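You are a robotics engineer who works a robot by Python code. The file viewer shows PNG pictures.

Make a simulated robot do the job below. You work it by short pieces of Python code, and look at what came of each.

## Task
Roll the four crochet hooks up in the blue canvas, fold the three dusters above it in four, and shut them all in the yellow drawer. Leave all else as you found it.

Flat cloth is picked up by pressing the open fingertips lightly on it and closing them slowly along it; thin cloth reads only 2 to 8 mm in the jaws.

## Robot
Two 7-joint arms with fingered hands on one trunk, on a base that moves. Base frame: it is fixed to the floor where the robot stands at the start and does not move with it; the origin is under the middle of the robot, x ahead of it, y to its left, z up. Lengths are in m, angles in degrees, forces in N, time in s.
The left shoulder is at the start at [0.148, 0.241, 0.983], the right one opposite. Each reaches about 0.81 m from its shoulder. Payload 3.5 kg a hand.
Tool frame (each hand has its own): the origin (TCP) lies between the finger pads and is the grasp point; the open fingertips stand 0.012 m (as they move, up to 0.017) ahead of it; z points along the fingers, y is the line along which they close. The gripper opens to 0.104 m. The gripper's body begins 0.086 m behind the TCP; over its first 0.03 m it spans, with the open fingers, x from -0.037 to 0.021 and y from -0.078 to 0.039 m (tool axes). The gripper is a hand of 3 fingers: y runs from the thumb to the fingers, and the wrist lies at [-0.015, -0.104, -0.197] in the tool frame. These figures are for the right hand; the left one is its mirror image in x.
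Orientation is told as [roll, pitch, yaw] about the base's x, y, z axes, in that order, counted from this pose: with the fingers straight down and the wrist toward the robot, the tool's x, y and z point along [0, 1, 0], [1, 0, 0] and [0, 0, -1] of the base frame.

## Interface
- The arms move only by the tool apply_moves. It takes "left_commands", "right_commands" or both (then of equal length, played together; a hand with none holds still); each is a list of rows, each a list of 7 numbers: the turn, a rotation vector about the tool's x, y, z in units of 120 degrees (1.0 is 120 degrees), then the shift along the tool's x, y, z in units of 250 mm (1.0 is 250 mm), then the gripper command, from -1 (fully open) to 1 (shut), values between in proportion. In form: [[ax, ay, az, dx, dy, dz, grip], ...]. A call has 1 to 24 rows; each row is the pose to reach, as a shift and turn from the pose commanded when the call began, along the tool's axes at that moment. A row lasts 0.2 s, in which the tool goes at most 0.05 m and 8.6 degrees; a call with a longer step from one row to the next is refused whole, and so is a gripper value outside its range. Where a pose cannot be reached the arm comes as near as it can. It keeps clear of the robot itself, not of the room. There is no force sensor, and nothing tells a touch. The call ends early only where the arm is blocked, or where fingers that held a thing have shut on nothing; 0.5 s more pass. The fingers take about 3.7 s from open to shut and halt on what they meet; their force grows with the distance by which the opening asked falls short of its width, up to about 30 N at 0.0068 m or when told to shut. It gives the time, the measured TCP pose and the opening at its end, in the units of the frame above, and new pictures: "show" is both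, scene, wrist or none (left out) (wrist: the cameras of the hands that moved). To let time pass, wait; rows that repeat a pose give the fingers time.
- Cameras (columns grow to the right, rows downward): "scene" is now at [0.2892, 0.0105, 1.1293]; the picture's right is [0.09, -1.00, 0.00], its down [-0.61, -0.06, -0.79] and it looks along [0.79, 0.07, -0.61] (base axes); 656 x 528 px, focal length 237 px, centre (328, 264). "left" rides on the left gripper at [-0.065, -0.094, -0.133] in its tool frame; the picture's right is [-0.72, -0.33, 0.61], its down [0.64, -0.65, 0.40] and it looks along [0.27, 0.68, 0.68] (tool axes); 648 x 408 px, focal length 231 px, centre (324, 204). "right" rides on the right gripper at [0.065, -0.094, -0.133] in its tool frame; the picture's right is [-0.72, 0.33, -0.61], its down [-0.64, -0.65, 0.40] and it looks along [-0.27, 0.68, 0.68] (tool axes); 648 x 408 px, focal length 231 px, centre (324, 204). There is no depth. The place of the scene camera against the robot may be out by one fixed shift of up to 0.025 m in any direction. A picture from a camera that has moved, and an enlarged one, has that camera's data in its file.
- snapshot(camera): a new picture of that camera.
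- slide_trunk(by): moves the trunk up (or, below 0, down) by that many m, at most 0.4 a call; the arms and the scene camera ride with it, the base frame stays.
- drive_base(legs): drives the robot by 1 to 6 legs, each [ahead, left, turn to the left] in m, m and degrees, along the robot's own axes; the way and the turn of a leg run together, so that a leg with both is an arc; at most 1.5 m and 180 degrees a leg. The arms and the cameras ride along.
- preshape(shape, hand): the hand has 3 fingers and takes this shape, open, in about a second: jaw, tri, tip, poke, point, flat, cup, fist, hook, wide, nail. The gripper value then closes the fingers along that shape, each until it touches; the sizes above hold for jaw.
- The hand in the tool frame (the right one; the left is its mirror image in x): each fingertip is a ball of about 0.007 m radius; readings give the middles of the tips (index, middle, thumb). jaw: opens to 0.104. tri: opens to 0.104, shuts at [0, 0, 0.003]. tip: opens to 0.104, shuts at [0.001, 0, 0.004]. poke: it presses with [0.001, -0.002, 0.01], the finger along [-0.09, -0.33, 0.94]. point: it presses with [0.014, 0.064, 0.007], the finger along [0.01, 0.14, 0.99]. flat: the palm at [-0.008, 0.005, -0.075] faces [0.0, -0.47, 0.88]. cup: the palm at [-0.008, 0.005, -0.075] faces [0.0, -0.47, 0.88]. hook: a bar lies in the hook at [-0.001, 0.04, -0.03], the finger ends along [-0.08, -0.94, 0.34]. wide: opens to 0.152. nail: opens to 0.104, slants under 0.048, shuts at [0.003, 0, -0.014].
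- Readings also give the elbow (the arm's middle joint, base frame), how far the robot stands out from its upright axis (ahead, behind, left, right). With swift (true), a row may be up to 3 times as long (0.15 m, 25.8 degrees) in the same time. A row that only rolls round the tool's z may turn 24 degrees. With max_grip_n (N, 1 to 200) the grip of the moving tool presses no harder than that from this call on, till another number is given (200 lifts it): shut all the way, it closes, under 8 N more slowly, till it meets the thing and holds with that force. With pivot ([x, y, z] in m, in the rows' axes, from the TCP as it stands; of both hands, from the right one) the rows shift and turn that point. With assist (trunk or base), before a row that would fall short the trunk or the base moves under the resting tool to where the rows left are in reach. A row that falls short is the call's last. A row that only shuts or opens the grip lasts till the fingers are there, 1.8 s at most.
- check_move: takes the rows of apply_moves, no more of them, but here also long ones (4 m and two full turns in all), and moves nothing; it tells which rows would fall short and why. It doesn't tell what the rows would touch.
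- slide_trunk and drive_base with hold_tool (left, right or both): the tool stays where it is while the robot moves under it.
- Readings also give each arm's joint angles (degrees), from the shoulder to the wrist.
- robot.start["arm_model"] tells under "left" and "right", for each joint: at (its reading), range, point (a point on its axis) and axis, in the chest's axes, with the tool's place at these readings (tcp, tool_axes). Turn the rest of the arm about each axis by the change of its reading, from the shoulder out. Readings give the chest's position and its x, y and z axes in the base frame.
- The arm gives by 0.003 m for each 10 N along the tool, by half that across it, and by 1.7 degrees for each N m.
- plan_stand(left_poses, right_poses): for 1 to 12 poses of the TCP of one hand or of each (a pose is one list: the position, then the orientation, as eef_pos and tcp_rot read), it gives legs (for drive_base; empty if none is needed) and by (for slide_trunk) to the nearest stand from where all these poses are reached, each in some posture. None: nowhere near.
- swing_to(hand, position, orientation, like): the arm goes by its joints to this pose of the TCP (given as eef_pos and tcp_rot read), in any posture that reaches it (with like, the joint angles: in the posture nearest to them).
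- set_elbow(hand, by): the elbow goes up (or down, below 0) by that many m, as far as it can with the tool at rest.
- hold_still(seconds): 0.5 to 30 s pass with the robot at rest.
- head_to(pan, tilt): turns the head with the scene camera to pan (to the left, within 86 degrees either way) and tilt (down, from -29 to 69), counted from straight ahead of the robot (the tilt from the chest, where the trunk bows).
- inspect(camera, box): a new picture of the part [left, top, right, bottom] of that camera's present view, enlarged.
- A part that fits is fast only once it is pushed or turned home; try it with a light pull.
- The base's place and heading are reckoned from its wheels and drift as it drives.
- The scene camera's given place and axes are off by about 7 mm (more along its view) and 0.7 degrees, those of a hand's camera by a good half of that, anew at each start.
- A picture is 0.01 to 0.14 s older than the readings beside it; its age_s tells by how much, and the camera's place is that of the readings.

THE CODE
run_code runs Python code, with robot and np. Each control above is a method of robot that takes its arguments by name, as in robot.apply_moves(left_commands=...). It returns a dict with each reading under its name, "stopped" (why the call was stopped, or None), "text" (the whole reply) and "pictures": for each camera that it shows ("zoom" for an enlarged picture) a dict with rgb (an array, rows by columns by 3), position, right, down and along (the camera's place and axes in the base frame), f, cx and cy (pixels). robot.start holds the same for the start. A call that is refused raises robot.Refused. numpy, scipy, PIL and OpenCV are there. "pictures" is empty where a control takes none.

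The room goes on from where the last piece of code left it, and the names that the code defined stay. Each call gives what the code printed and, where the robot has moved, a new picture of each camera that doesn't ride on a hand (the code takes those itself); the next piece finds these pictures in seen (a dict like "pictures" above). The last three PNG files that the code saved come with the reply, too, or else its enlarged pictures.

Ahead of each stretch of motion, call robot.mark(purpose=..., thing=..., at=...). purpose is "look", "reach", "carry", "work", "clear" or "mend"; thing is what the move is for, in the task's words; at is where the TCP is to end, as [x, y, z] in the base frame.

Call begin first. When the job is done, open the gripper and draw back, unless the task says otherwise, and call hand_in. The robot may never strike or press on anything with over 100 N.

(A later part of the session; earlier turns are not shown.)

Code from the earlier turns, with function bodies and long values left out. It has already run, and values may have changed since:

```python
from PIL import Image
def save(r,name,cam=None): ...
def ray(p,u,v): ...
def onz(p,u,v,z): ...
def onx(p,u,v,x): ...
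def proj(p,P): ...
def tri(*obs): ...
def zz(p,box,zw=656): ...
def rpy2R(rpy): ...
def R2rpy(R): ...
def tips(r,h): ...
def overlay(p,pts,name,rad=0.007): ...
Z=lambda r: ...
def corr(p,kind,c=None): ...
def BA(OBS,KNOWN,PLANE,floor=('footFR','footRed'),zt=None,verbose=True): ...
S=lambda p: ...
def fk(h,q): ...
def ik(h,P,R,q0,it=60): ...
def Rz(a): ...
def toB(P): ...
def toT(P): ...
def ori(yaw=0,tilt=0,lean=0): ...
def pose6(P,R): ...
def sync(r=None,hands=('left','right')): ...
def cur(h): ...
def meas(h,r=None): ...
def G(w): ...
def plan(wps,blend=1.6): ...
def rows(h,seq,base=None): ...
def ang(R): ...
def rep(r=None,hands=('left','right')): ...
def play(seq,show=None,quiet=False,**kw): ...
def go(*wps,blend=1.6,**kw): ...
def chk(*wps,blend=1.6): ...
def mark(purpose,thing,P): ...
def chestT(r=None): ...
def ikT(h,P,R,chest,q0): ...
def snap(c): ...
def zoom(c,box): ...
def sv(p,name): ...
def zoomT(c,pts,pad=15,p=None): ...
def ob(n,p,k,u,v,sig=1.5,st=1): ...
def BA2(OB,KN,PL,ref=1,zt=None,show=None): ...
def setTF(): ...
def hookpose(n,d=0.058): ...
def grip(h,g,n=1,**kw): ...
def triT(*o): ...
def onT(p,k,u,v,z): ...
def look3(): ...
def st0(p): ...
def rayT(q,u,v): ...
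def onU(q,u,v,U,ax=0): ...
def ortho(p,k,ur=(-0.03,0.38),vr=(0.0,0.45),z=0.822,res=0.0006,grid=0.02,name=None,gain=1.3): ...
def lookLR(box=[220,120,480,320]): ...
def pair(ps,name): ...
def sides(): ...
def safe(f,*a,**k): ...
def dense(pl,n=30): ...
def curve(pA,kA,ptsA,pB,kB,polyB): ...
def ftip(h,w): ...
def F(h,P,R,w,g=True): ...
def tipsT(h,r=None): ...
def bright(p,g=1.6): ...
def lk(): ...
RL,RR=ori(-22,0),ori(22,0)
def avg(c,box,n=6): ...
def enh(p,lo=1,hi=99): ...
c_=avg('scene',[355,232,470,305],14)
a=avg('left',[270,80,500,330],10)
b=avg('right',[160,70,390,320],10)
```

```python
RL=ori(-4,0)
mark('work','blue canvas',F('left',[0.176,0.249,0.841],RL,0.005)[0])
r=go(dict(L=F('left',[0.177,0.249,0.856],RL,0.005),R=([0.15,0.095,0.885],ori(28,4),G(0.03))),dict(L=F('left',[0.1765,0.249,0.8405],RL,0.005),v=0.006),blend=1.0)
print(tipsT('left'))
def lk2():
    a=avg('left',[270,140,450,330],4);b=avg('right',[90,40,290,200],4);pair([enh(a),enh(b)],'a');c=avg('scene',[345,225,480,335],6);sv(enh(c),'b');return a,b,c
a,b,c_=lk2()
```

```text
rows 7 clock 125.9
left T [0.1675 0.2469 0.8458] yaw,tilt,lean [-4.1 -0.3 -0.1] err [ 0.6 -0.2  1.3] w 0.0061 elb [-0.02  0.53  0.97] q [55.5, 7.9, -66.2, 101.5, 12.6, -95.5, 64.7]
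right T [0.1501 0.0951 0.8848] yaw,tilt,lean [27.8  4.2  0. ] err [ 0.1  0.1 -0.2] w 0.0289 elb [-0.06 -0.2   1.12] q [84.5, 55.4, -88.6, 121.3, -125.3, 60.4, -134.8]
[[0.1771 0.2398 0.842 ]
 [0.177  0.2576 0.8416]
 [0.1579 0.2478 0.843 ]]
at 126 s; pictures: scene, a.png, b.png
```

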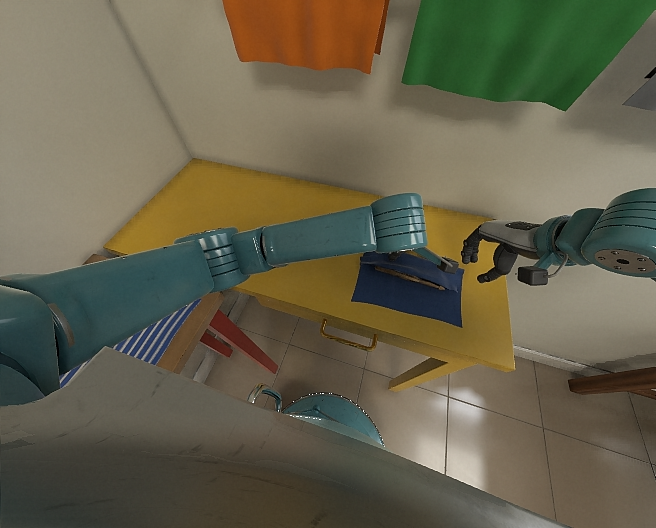

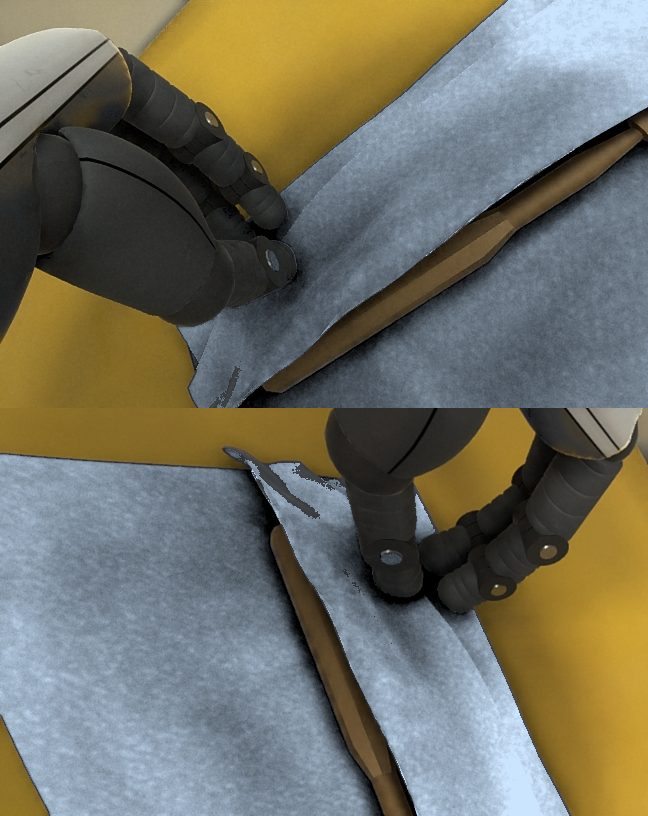

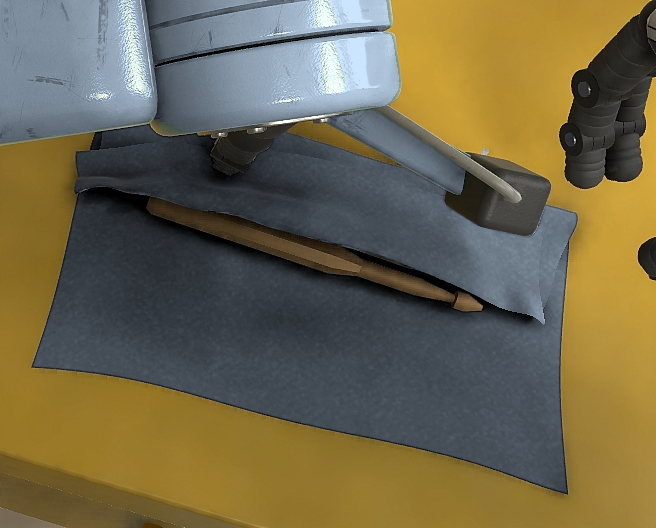

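```python
r=go(dict(L=F('left',[0.1765,0.249,0.840],ori(-4,-0.7),0.034),gv=0.07),blend=0.8)
print(tipsT('left'))
a,b,c_=lk2()
```

```text
rows 9 clock 128.2
left T [0.1527 0.2483 0.843 ] yaw,tilt,lean [-4.1 -0.8  0. ] err [ 0.4  0.1 -0.7] w 0.0369 elb [-0.02  0.53  0.96] q [54.0, 8.6, -67.3, 104.7, 10.9, -97.2, 66.0]
[[0.1756 0.2408 0.8404]
 [0.1801 0.2574 0.8405]
 [0.1289 0.2495 0.8408]]
at 129 s; pictures: scene, a.png, b.png
```

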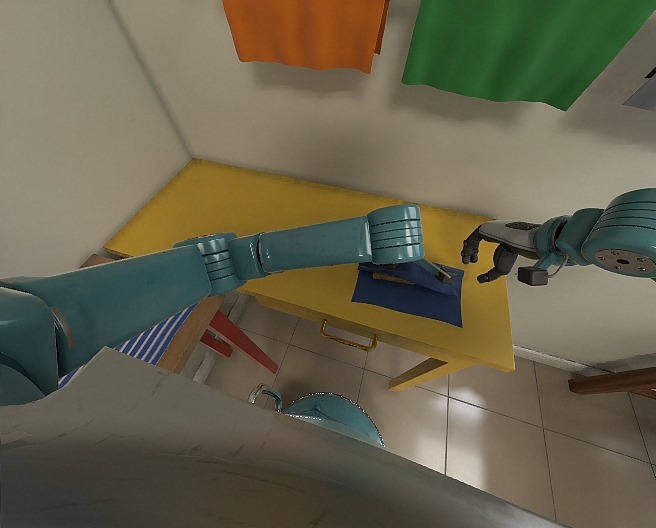

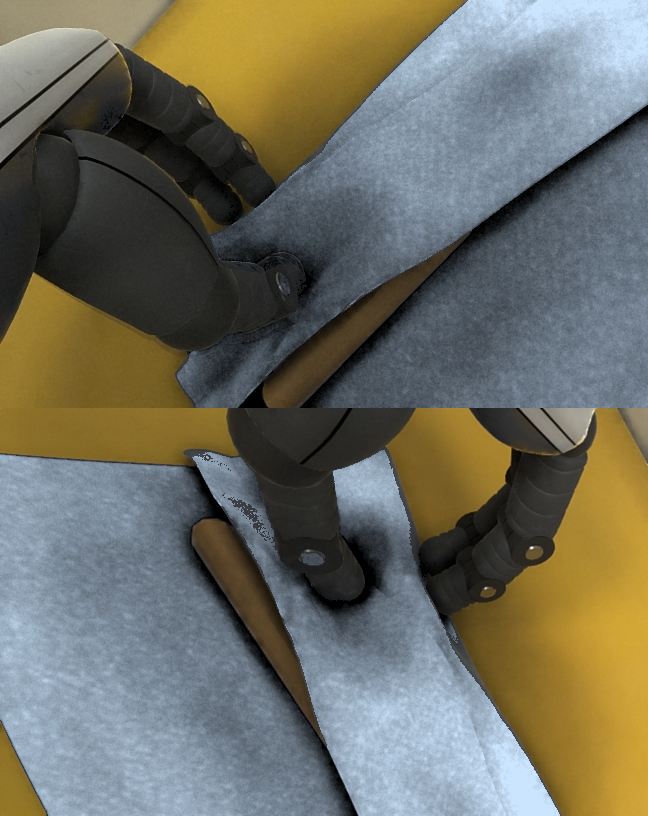

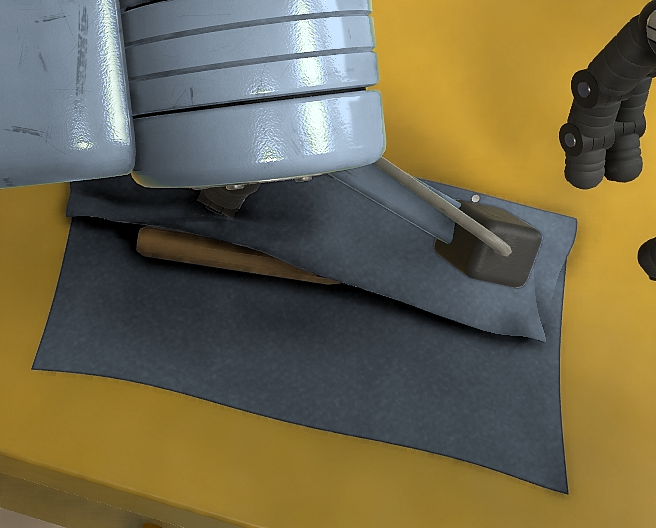

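```python
mark('mend','blue canvas',[0.15,0.30,0.87])
r=go(dict(L=([0.152,0.249,0.868],None,None),v=0.015),dict(L=([0.15,0.305,0.878],ori(-4,0),G(0.016)),R=([0.16,0.105,0.878],ori(4,0),G(0.014))))
c_=avg('scene',[350,228,475,330],12);sv(enh(c_),'a')
a=avg('left',[270,60,640,380],8);b=avg('right',[10,40,390,380],8);pair([enh(a),enh(b)],'b')
o=[ortho(enh(p),k,ur=(0.08,0.20),vr=(0.08,0.33),z=0.838,res=0.0003,grid=0.01,name='t%d'%i,gain=0.9) for i,(p,k) in enumerate(((c_,'scene'),(a,'left'),(b,'right')))]
Image.fromarray(np.vstack([np.array(Image.open('t%d.png'%i)) for i in range(3)])).save('c.png')
sv(enh(c_),'a');pair([enh(a),enh(b)],'b')
```

```text
rows 7 clock 130.5
left T [0.1501 0.3056 0.878 ] yaw,tilt,lean [-4.1 -0.4 -0.3] err [ 0.1  0.6 -0. ] w 0.0182 elb [-0.02  0.58  0.97] q [54.9, 17.8, -61.7, 116.2, 17.4, -101.5, 63.3]
right T [0.1598 0.1049 0.8774] yaw,tilt,lean [ 4.1  0.2 -0.1] err [-0.2 -0.1 -0.6] w 0.0167 elb [-0.04 -0.18  1.1 ] q [81.7, 49.0, -89.0, 124.3, -142.1, 76.1, -103.1]
at 130 s; pictures: scene, c.png, a.png, b.png
```

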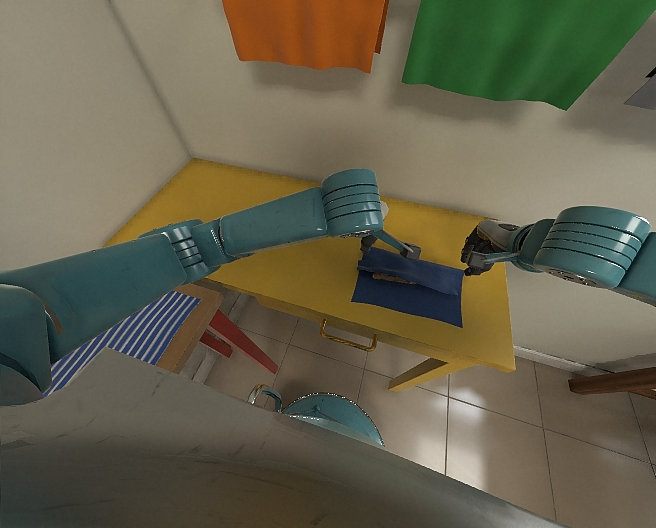

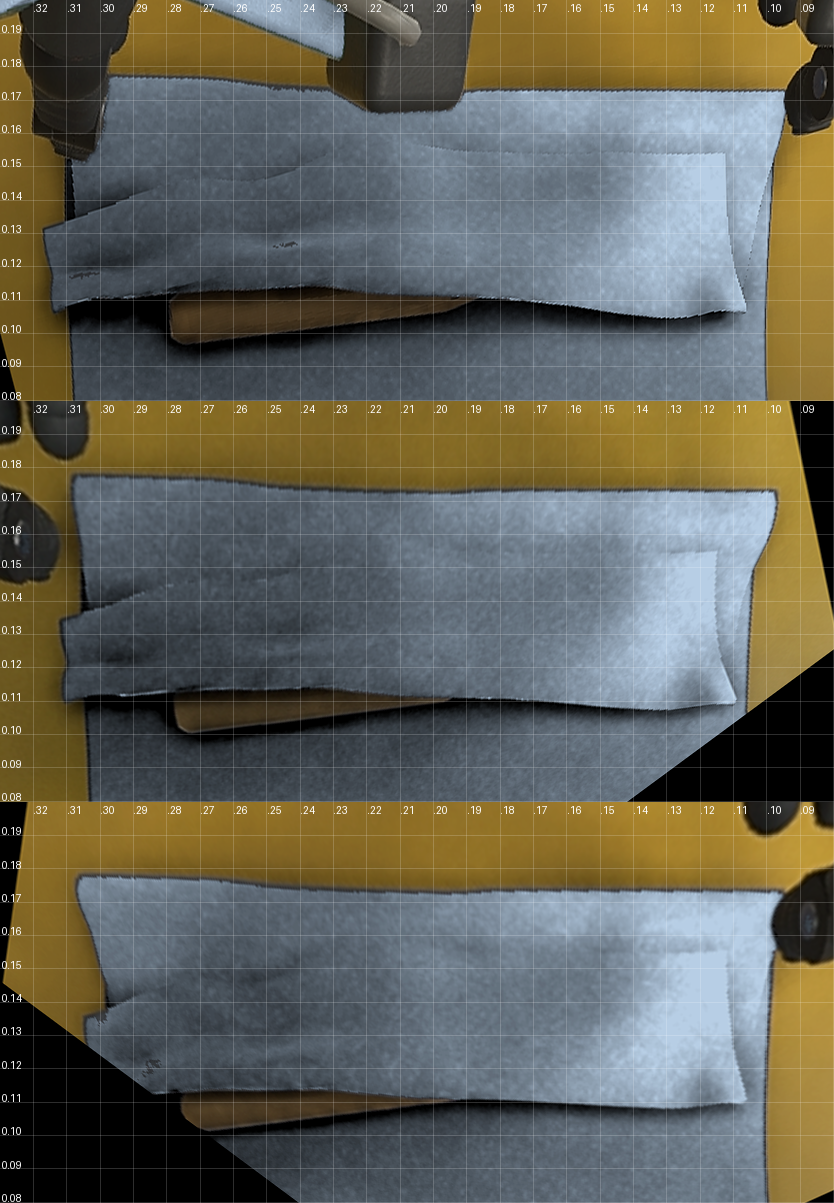

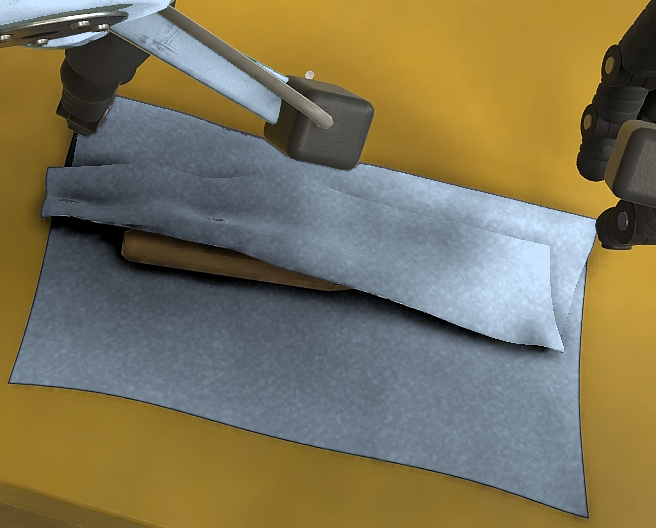

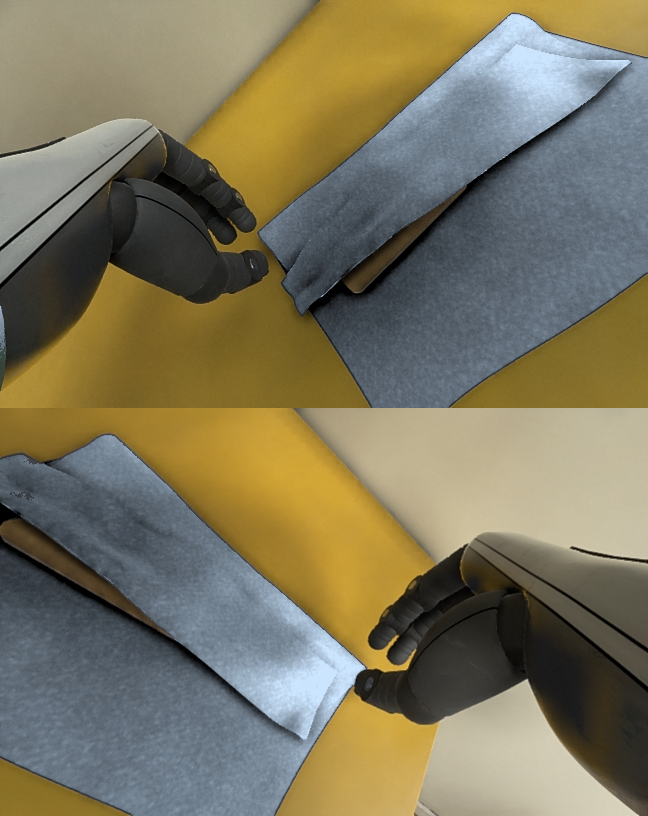

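```python
def idx(h,w):return np.array([-0.006 if h=='left' else 0.006,w/2+0.007,0.004])
def FI(h,P,R,w):return (np.array(P)-R@idx(h,w),R,G(w))
iL=np.array([0.156,0.2935,0.828]);iR=np.array([0.168,0.1215,0.828])
W=[dict(L=FI('left',iL+[0,0,0.025],ori(-10),0.010),R=FI('right',iR+[0,0,0.025],ori(-12),0.006)),dict(L=FI('left',iL,ori(-10),0.010),R=FI('right',iR,ori(-12),0.006),v=0.008)]
W2=[dict(L=FI('left',iL,ori(-4),0.03),R=FI('right',iR,ori(-5),0.043)),dict(L=FI('left',iL,ori(-2),0.052),R=FI('right',iR,ori(0),0.082))]
chk(*W,*W2)
mark('mend','blue canvas',FI('left',iL,ori(-10),0.010)[0])
r=go(*W,blend=1.0);print(tipsT('left'),tipsT('right'))
def lk3():
    a=avg('left',[270,20,640,340],4);b=avg('right',[10,20,390,340],4);pair([enh(a),enh(b)],'a');c=avg('scene',[345,225,480,335],6);sv(enh(c),'b');return a,b,c
a,b,c_=lk3()
```

```text
21 rows: every row is in reach
left fingertips at the last pose, as now bent (base frame): [[0.762, 0.064, 0.828], [0.766, 0.08, 0.827], [0.733, 0.073, 0.829]]
right fingertips at the last pose, as now bent (base frame): [[0.742, -0.108, 0.828], [0.741, -0.125, 0.829], [0.713, -0.111, 0.829]]
rows 7 clock 132.4
left T [0.146  0.3014 0.8331] yaw,tilt,lean [-10.3  -0.4  -0.2] err [ 0.8 -0.1  1.1] w 0.0095 elb [-0.04  0.59  0.96] q [50.9, 20.4, -64.7, 113.7, 15.4, -91.2, 59.6]
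right T [0.1568 0.1182 0.8317] yaw,tilt,lean [-11.7   0.1   0.2] err [-0.1  0.4 -0.3] w 0.0061 elb [-0.02 -0.14  1.06] q [75.4, 40.4, -91.0, 119.5, -150.8, 86.8, -85.4]
[[0.1562 0.2935 0.8292]
 [0.1596 0.3101 0.831 ]
 [0.134  0.3033 0.8299]] [[0.1646 0.1233 0.828 ]
 [0.1628 0.1065 0.8297]
 [0.1531 0.1204 0.831 ]]
at 132 s; pictures: scene, a.png, b.png
```

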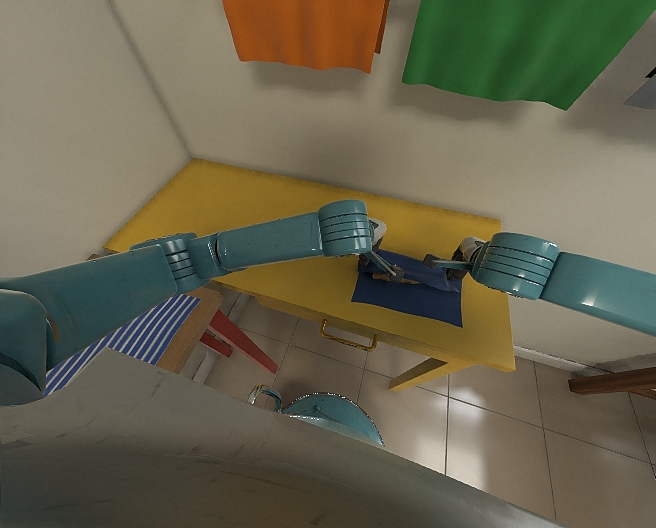

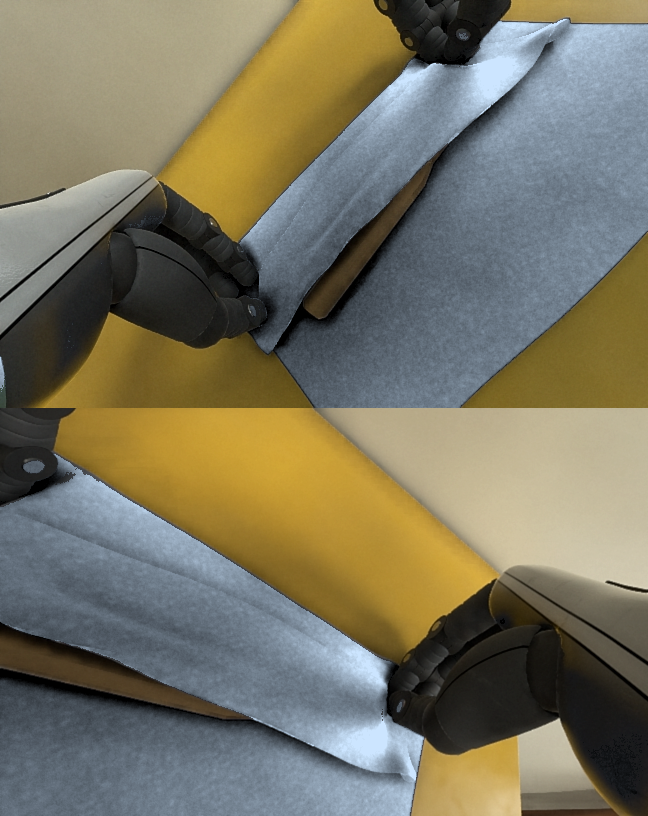

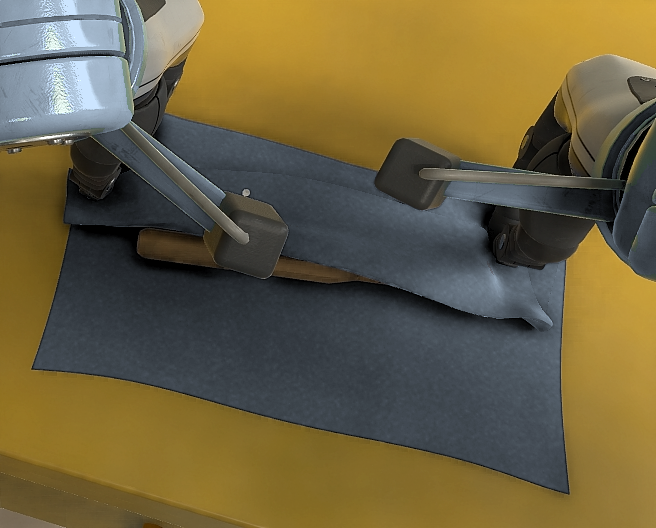

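```python
a=avg('right',[240,195,370,305],6);b=avg('left',[440,15,610,120],6);pair([enh(a),enh(b)],'a')
a=avg('left',[280,200,410,305],6);b=avg('right',[0,0,130,82],6);pair([enh(a),enh(b)],'b')
```

```text
at 132 s; pictures: a.png, b.png
```

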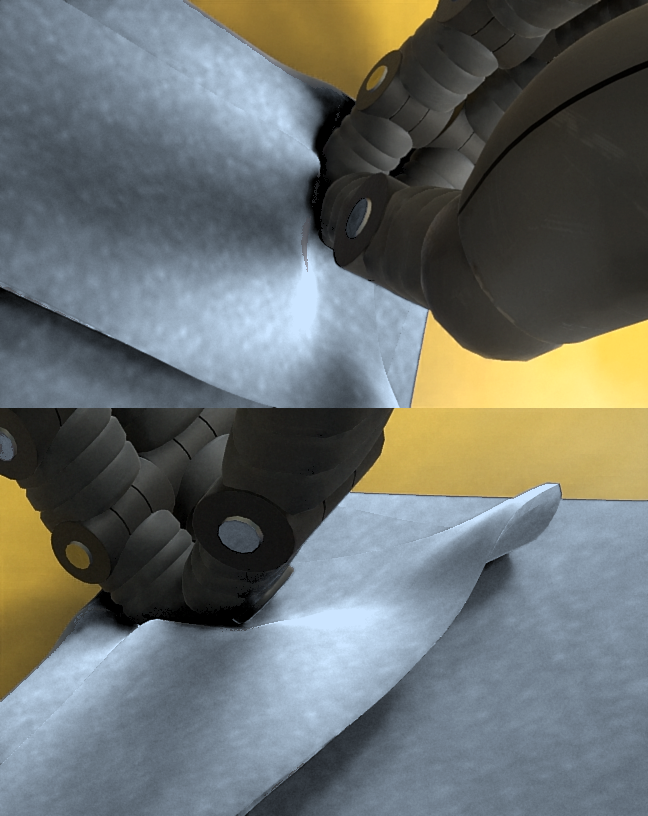

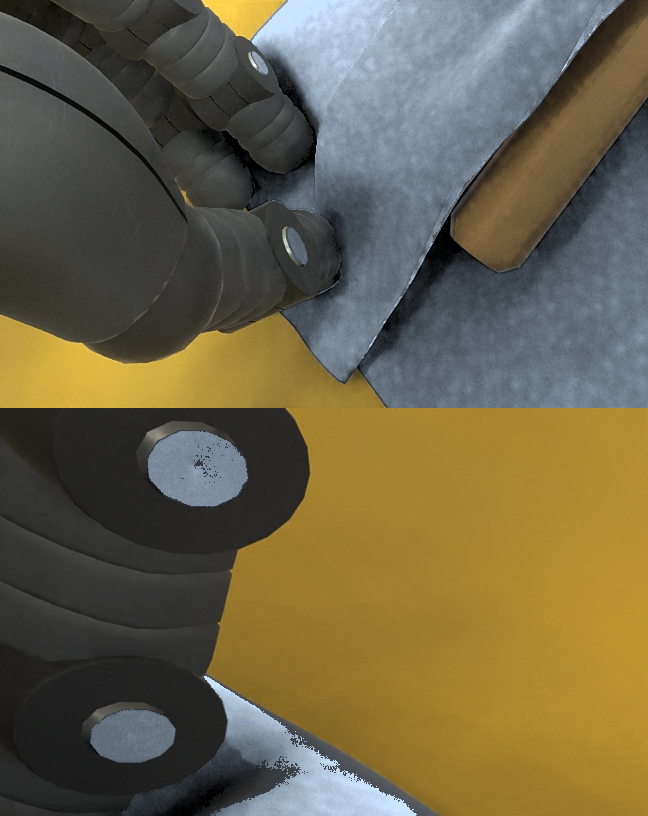

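```python
iL=np.array([0.156,0.2935,0.827]);iR=np.array([0.168,0.122,0.8255])
r=go(dict(L=FI('left',iL,ori(-10),0.010),R=FI('right',iR,ori(-12,-2),0.006),n=1),dict(L=FI('left',iL,ori(-4),0.03),R=FI('right',iR,ori(-4,-0.7),0.04),gv=0.08),blend=0.6);print(tipsT('left'),tipsT('right'))
a,b,c_=lk3()
```

```text
rows 10 clock 134.9
left T [0.1348 0.3011 0.8329] yaw,tilt,lean [-4.3 -0.1 -0.5] err [0.4 0.1 1.9] w 0.0319 elb [-0.05  0.58  0.95] q [49.3, 18.4, -64.8, 114.8, 11.8, -96.7, 64.6]
right T [0.1403 0.119  0.8326] yaw,tilt,lean [-4.  -0.4  0.1] err [-0.3  1.1  3.4] w 0.0399 elb [-0.03 -0.16  1.07] q [75.7, 43.8, -92.8, 124.0, -152.4, 82.6, -89.7]
[[0.1552 0.2929 0.8293]
 [0.1568 0.311  0.8289]
 [0.1101 0.3032 0.83  ]] [[0.1681 0.1223 0.8286]
 [0.1652 0.1061 0.8287]
 [0.1136 0.1217 0.8286]]
at 135 s; pictures: scene, a.png, b.png
```

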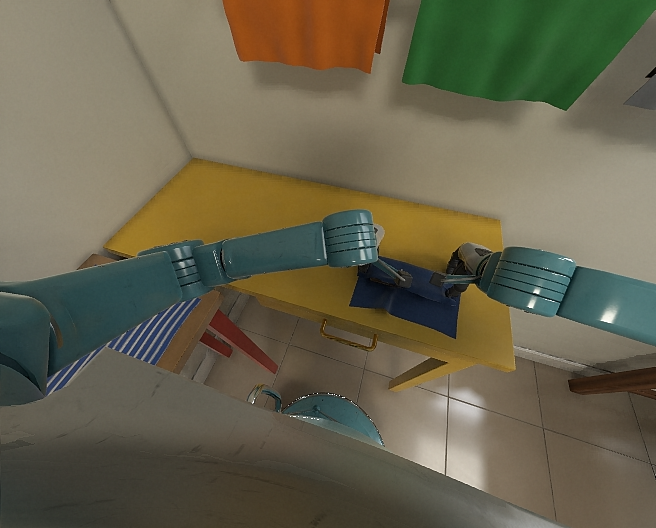

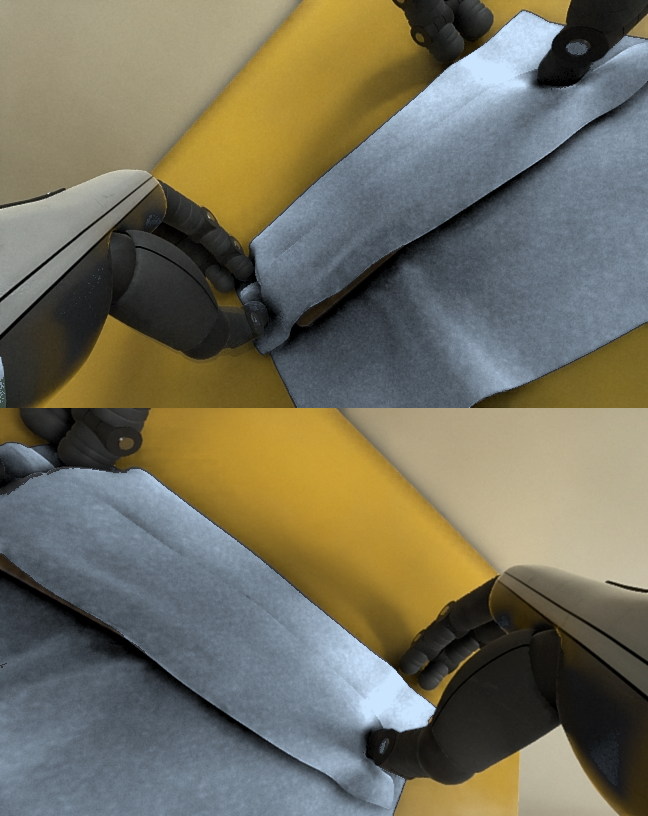

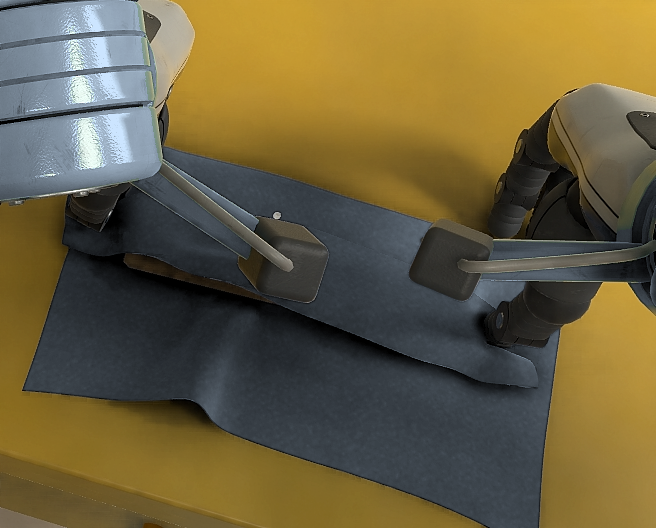

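```python
mark('mend','blue canvas',[0.11,0.28,0.885])
PL_,RL_=cur('left');PR_,RR_=cur('right')
r=go(dict(L=(PL_+[0,0,0.025],None,None),R=(PR_+[0,0,0.025],None,None),v=0.015),dict(L=F('left',[0.14,0.262,0.885],ori(-28,10),0.045),R=F('right',[0.135,0.15,0.885],ori(28,10),0.045)))
def survey(ur=(0.0,0.2),vr=(0.07,0.34),z=0.838,n=8,res=0.0004):
    pts=[[u,v,z] for u in ur for v in vr];out=[]
    for k in('scene','left','right'):
        p=snap(k);uv=np.array([proj(corr(p,k),toB(P)) for P in pts]);H,W=p['rgb'].shape[:2]
        lo=np.clip(uv.min(0),0,[W,H]);hi=np.clip(uv.max(0),0,[W,H]);out.append(avg(k,[*lo,*hi],n))
    ims=[]
    for p,k in zip(out,('scene','left','right')):
        ortho(enh(p),k,ur=ur,vr=vr,z=z,res=res,grid=0.02,name='/tmp/t',gain=0.9);ims.append(np.array(Image.open('/tmp/t.png')))
    sv(enh(out[0]),'a');pair([enh(out[1]),enh(out[2])],'b');Image.fromarray(np.vstack(ims)).save('c.png');return out
c_,a,b=survey(ur=(0.0,0.18))
```

```text
rows 8 clock 137.6
left T [0.1137 0.2734 0.8942] yaw,tilt,lean [-27.9   9.7   0.2] err [-0.1  0.3  0.1] w 0.0441 elb [-0.01  0.56  0.99] q [59.3, 14.7, -59.7, 113.7, 36.1, -100.2, 45.0]
right T [0.1084 0.139  0.8939] yaw,tilt,lean [28.4 10.1  0.1] err [-0.4  0.1 -0.2] w 0.0437 elb [-0.03 -0.17  1.12] q [87.3, 47.6, -89.5, 125.9, -122.6, 71.1, -126.2]
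at 138 s; pictures: scene, a.png, b.png, c.png
```

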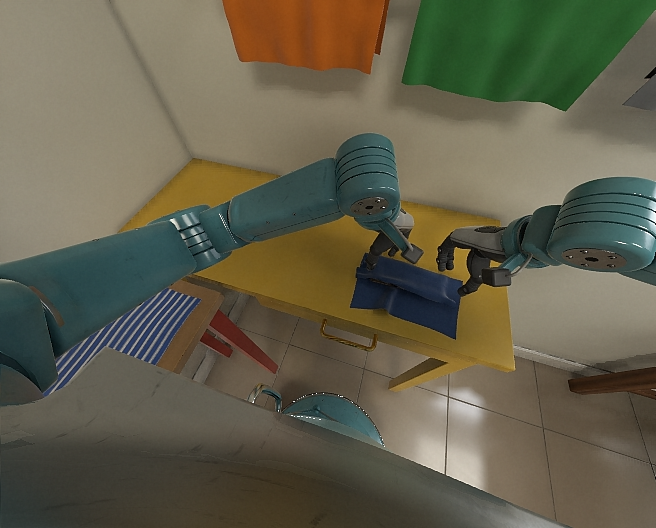

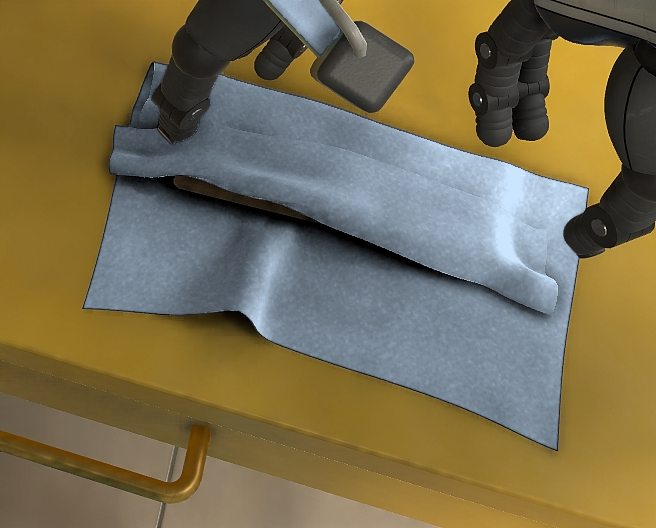

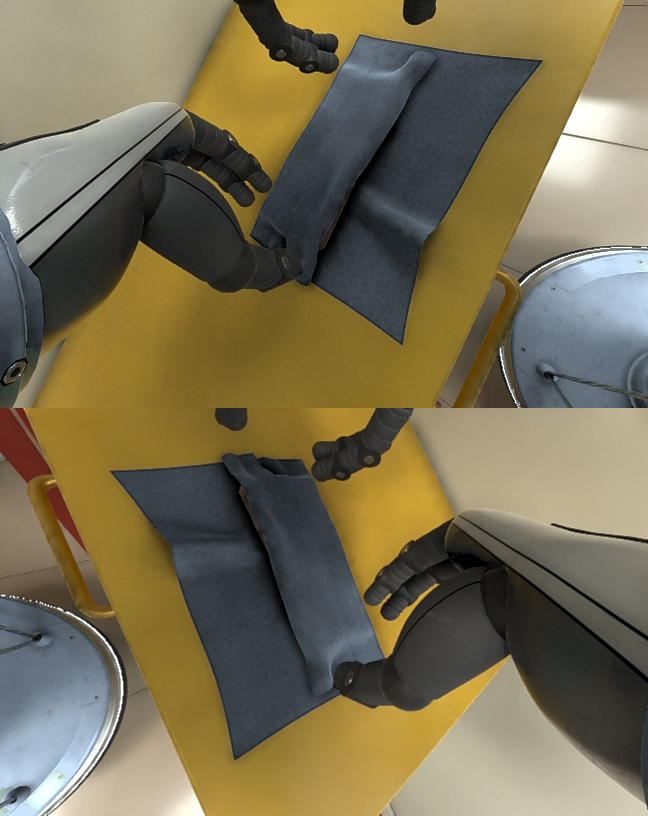

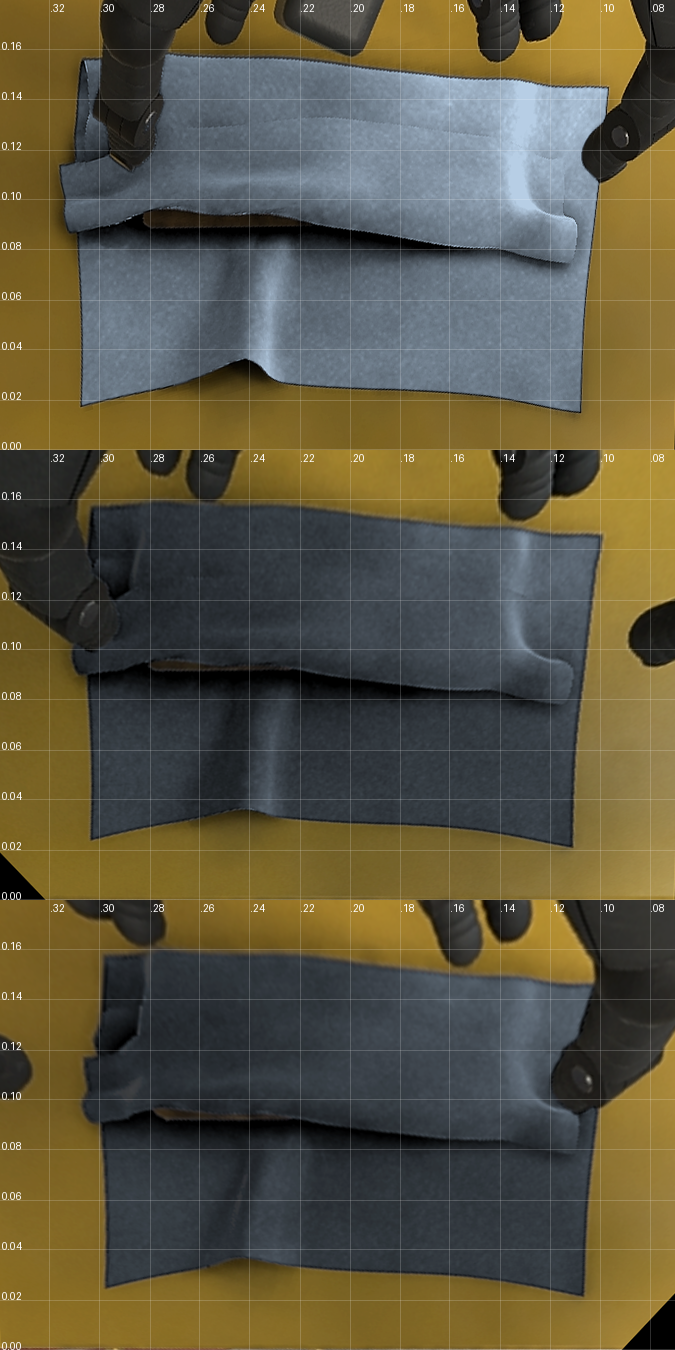

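```python
RL,RR=ori(-28,12),ori(28,12)
mark('mend','blue canvas',F('left',[0.165,0.25,0.8425],RL,0.045)[0])
r=go(dict(L=F('left',[0.117,0.25,0.858],RL,0.045),R=F('right',[0.112,0.163,0.856],RR,0.045)),dict(L=F('left',[0.117,0.25,0.8425],RL,0.045),R=F('right',[0.112,0.163,0.8395],RR,0.045),v=0.007),dict(n=0.7),dict(L=F('left',[0.162,0.25,0.8425],RL,0.045),R=F('right',[0.157,0.163,0.8395],RR,0.045),v=0.008),blend=0.8);print(tipsT('left'),tipsT('right'))
c_,a,b=survey(ur=(0.0,0.22),n=5)
```

```text
rows 11 clock 140.3
left T [0.1356 0.2613 0.8527] yaw,tilt,lean [-28.1  11.7  -0.2] err [-0.4  0.3  0.2] w 0.0452 elb [-0.01  0.55  0.98] q [57.8, 12.4, -61.6, 103.1, 34.3, -93.2, 41.1]
right T [0.1308 0.1524 0.8498] yaw,tilt,lean [28.3 11.9  0.1] err [-0.3  0.3  0.3] w 0.0445 elb [-0.01 -0.15  1.1 ] q [83.3, 41.9, -91.7, 116.1, -125.4, 67.5, -128.6]
[[0.1575 0.2427 0.8425]
 [0.1653 0.2574 0.8434]
 [0.1084 0.276  0.8564]] [[0.151  0.1703 0.84  ]
 [0.1613 0.1566 0.84  ]
 [0.1054 0.1366 0.8527]]
at 140 s; pictures: scene, a.png, b.png, c.png
```

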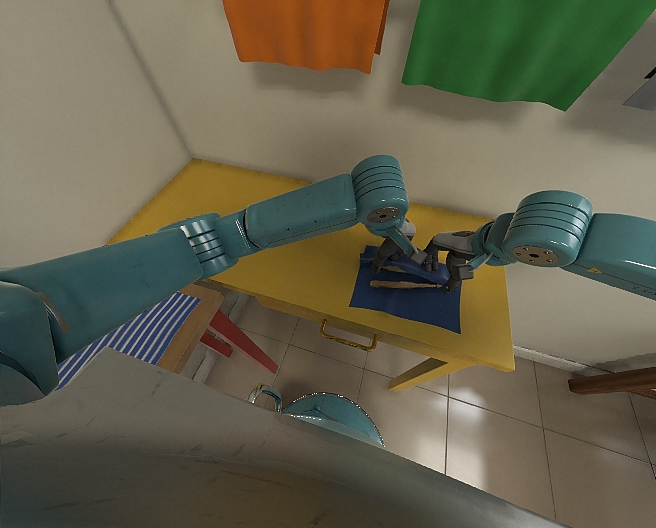

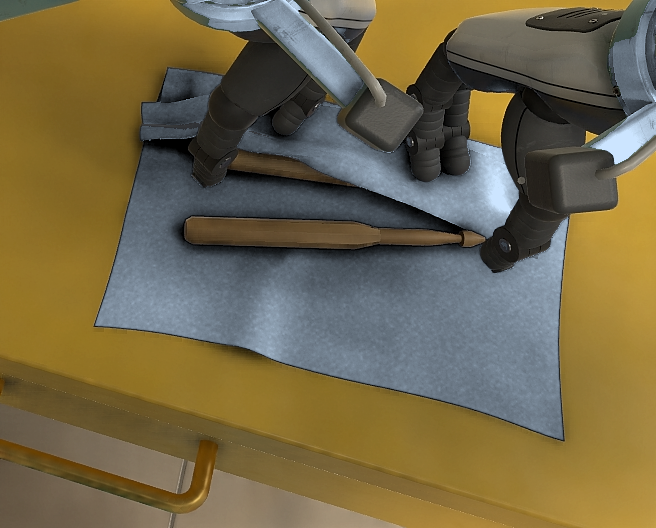

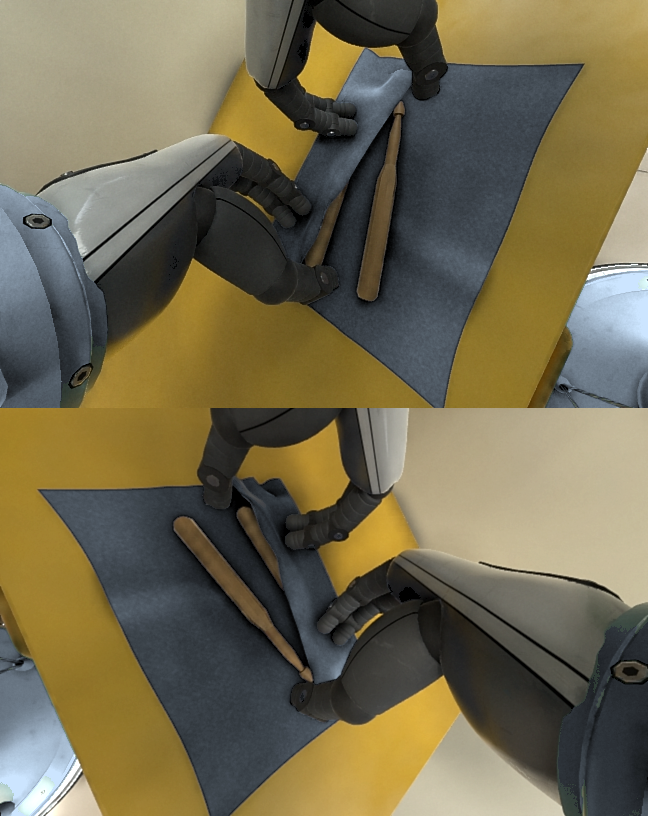

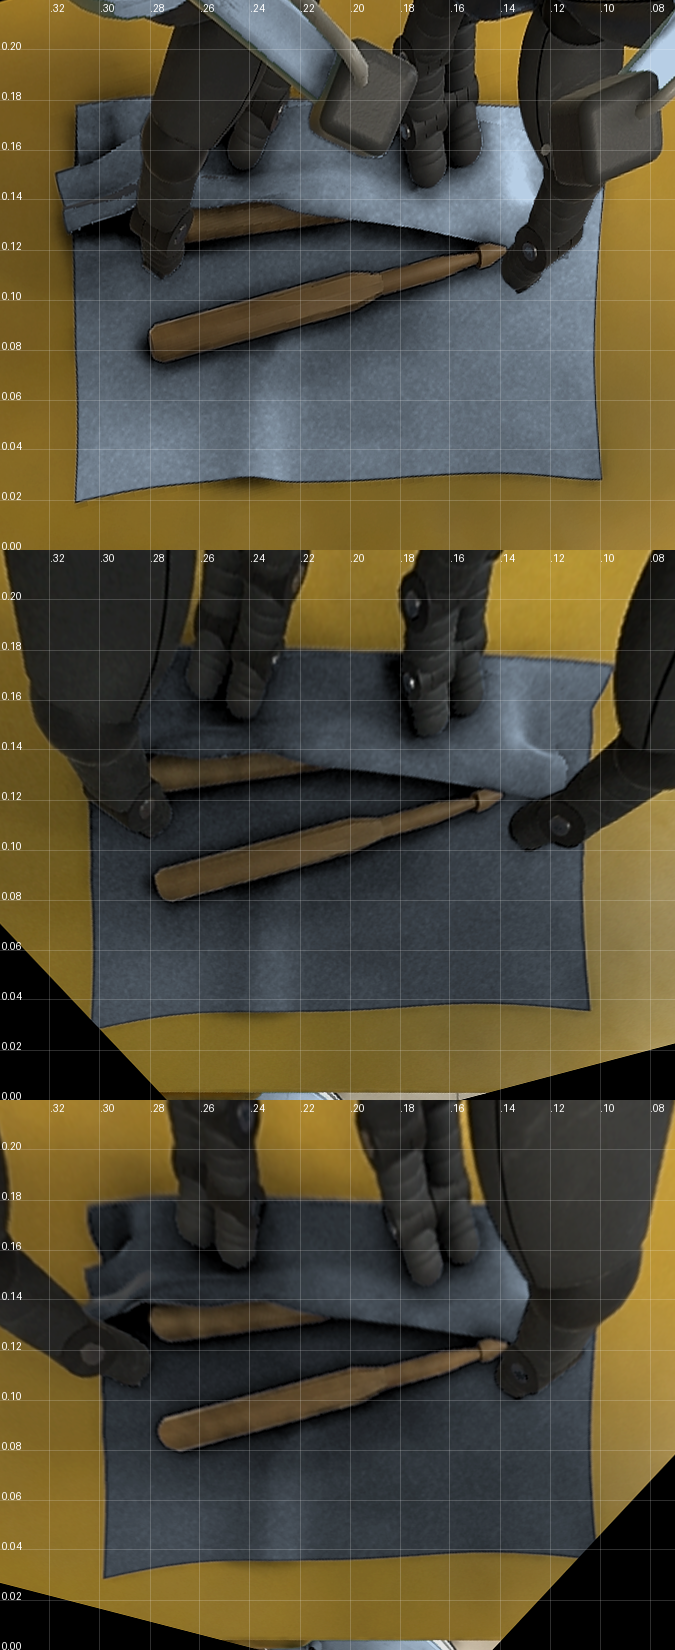

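```python
r=go(dict(L=F('left',[0.200,0.25,0.8418],RL,0.045),R=F('right',[0.197,0.163,0.8388],RR,0.045),v=0.008),blend=0.8);print(tipsT('left'),tipsT('right'))
c_,a,b=survey(ur=(0.07,0.25),n=5)
```

```text
rows 6 clock 142.0
left T [0.1747 0.2612 0.8522] yaw,tilt,lean [-28.   11.7  -0.2] err [0.6 0.3 0.4] w 0.0448 elb [0.   0.54 0.99] q [61.4, 10.9, -61.0, 93.8, 36.7, -88.5, 36.6]
right T [0.1712 0.1526 0.8491] yaw,tilt,lean [28.4 11.9  0.1] err [0.1 0.6 0.3] w 0.0433 elb [-0.   -0.14  1.1 ] q [84.3, 38.7, -90.8, 106.3, -121.4, 64.8, -135.3]
[[0.1959 0.2421 0.8418]
 [0.2044 0.2574 0.8429]
 [0.1474 0.2759 0.8559]] [[0.1926 0.1714 0.8391]
 [0.2008 0.1562 0.8394]
 [0.1458 0.1368 0.852 ]]
at 142 s; pictures: scene, a.png, b.png, c.png
```

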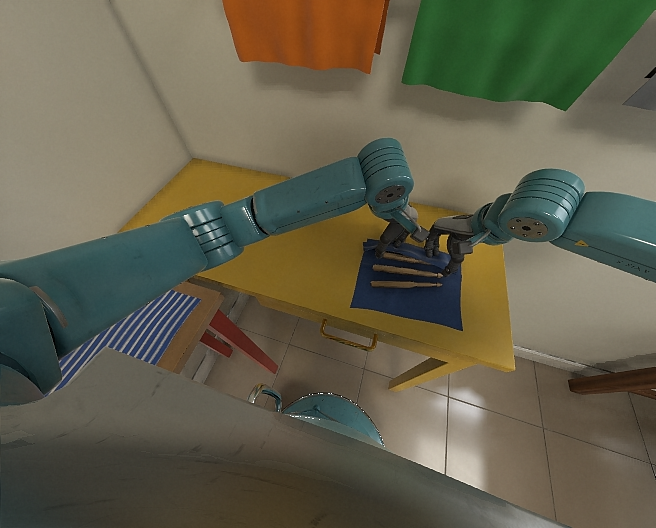

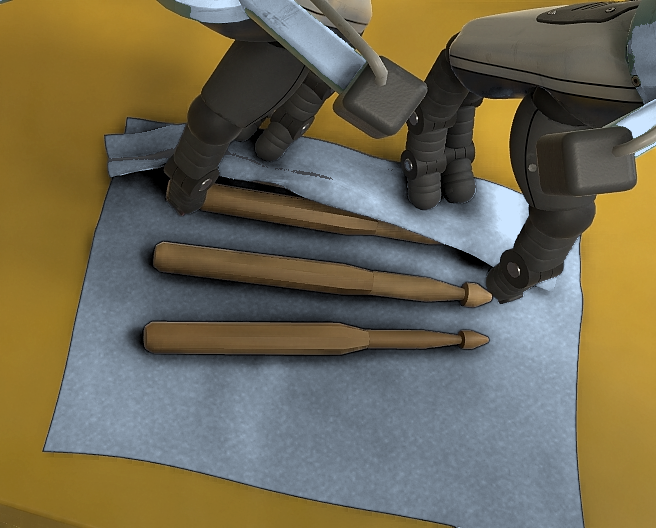

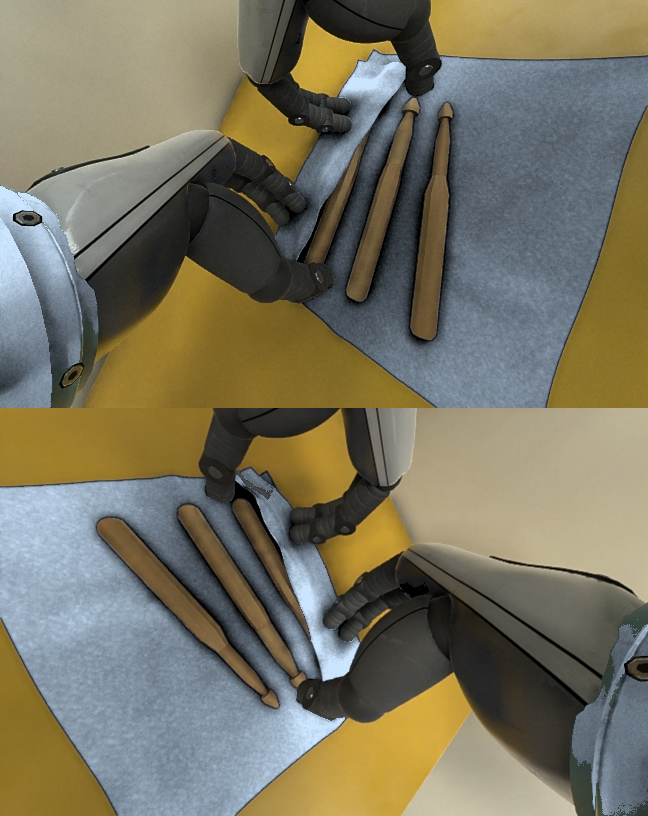

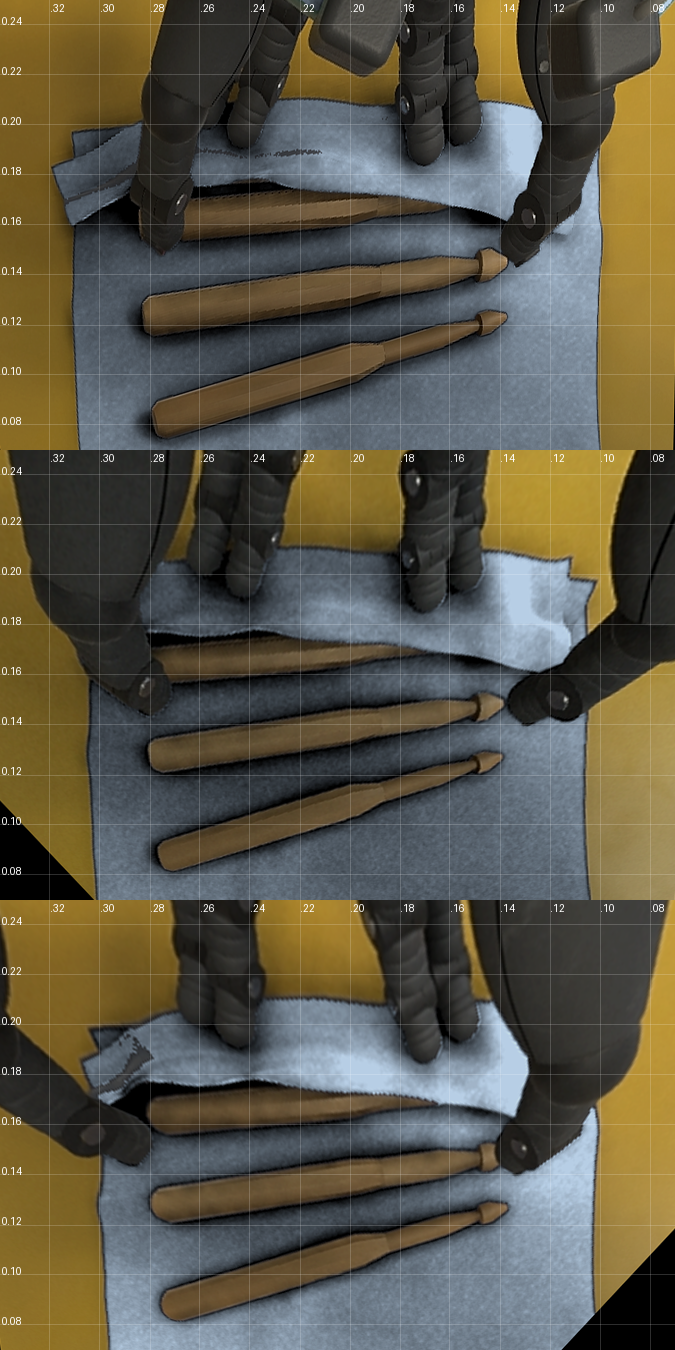

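```python
r=go(dict(L=F('left',[0.209,0.25,0.838],RL,0.045),R=F('right',[0.206,0.163,0.836],RR,0.045),v=0.006),dict(L=F('left',[0.214,0.25,0.8265],RL,0.045),R=F('right',[0.211,0.163,0.8265],RR,0.045),v=0.006),dict(L=F('left',[0.25,0.251,0.8265],RL,0.045),R=F('right',[0.247,0.162,0.8265],RR,0.045),v=0.008),blend=0.6);print(tipsT('left'),tipsT('right'))
c_,a,b=survey(ur=(0.07,0.29),z=0.825,n=4)
```

```text
rows 9 clock 144.4
left T [0.2238 0.262  0.8383] yaw,tilt,lean [-28.1  11.7  -0.2] err [-0.3  0.   1.8] w 0.0445 elb [0.01 0.53 1.  ] q [64.1, 7.4, -59.8, 79.1, 38.0, -81.3, 29.0]
right T [0.2205 0.1518 0.8381] yaw,tilt,lean [28.  11.7  0. ] err [-0.6  0.8  1.6] w 0.0452 elb [ 0.01 -0.11  1.1 ] q [84.1, 33.6, -90.3, 92.3, -117.6, 60.9, -143.8]
[[0.2449 0.2429 0.8279]
 [0.2535 0.2582 0.829 ]
 [0.1975 0.276  0.8418]] [[0.2421 0.1705 0.8281]
 [0.2513 0.1555 0.8285]
 [0.195  0.1362 0.8409]]
at 145 s; pictures: scene, a.png, b.png, c.png
```

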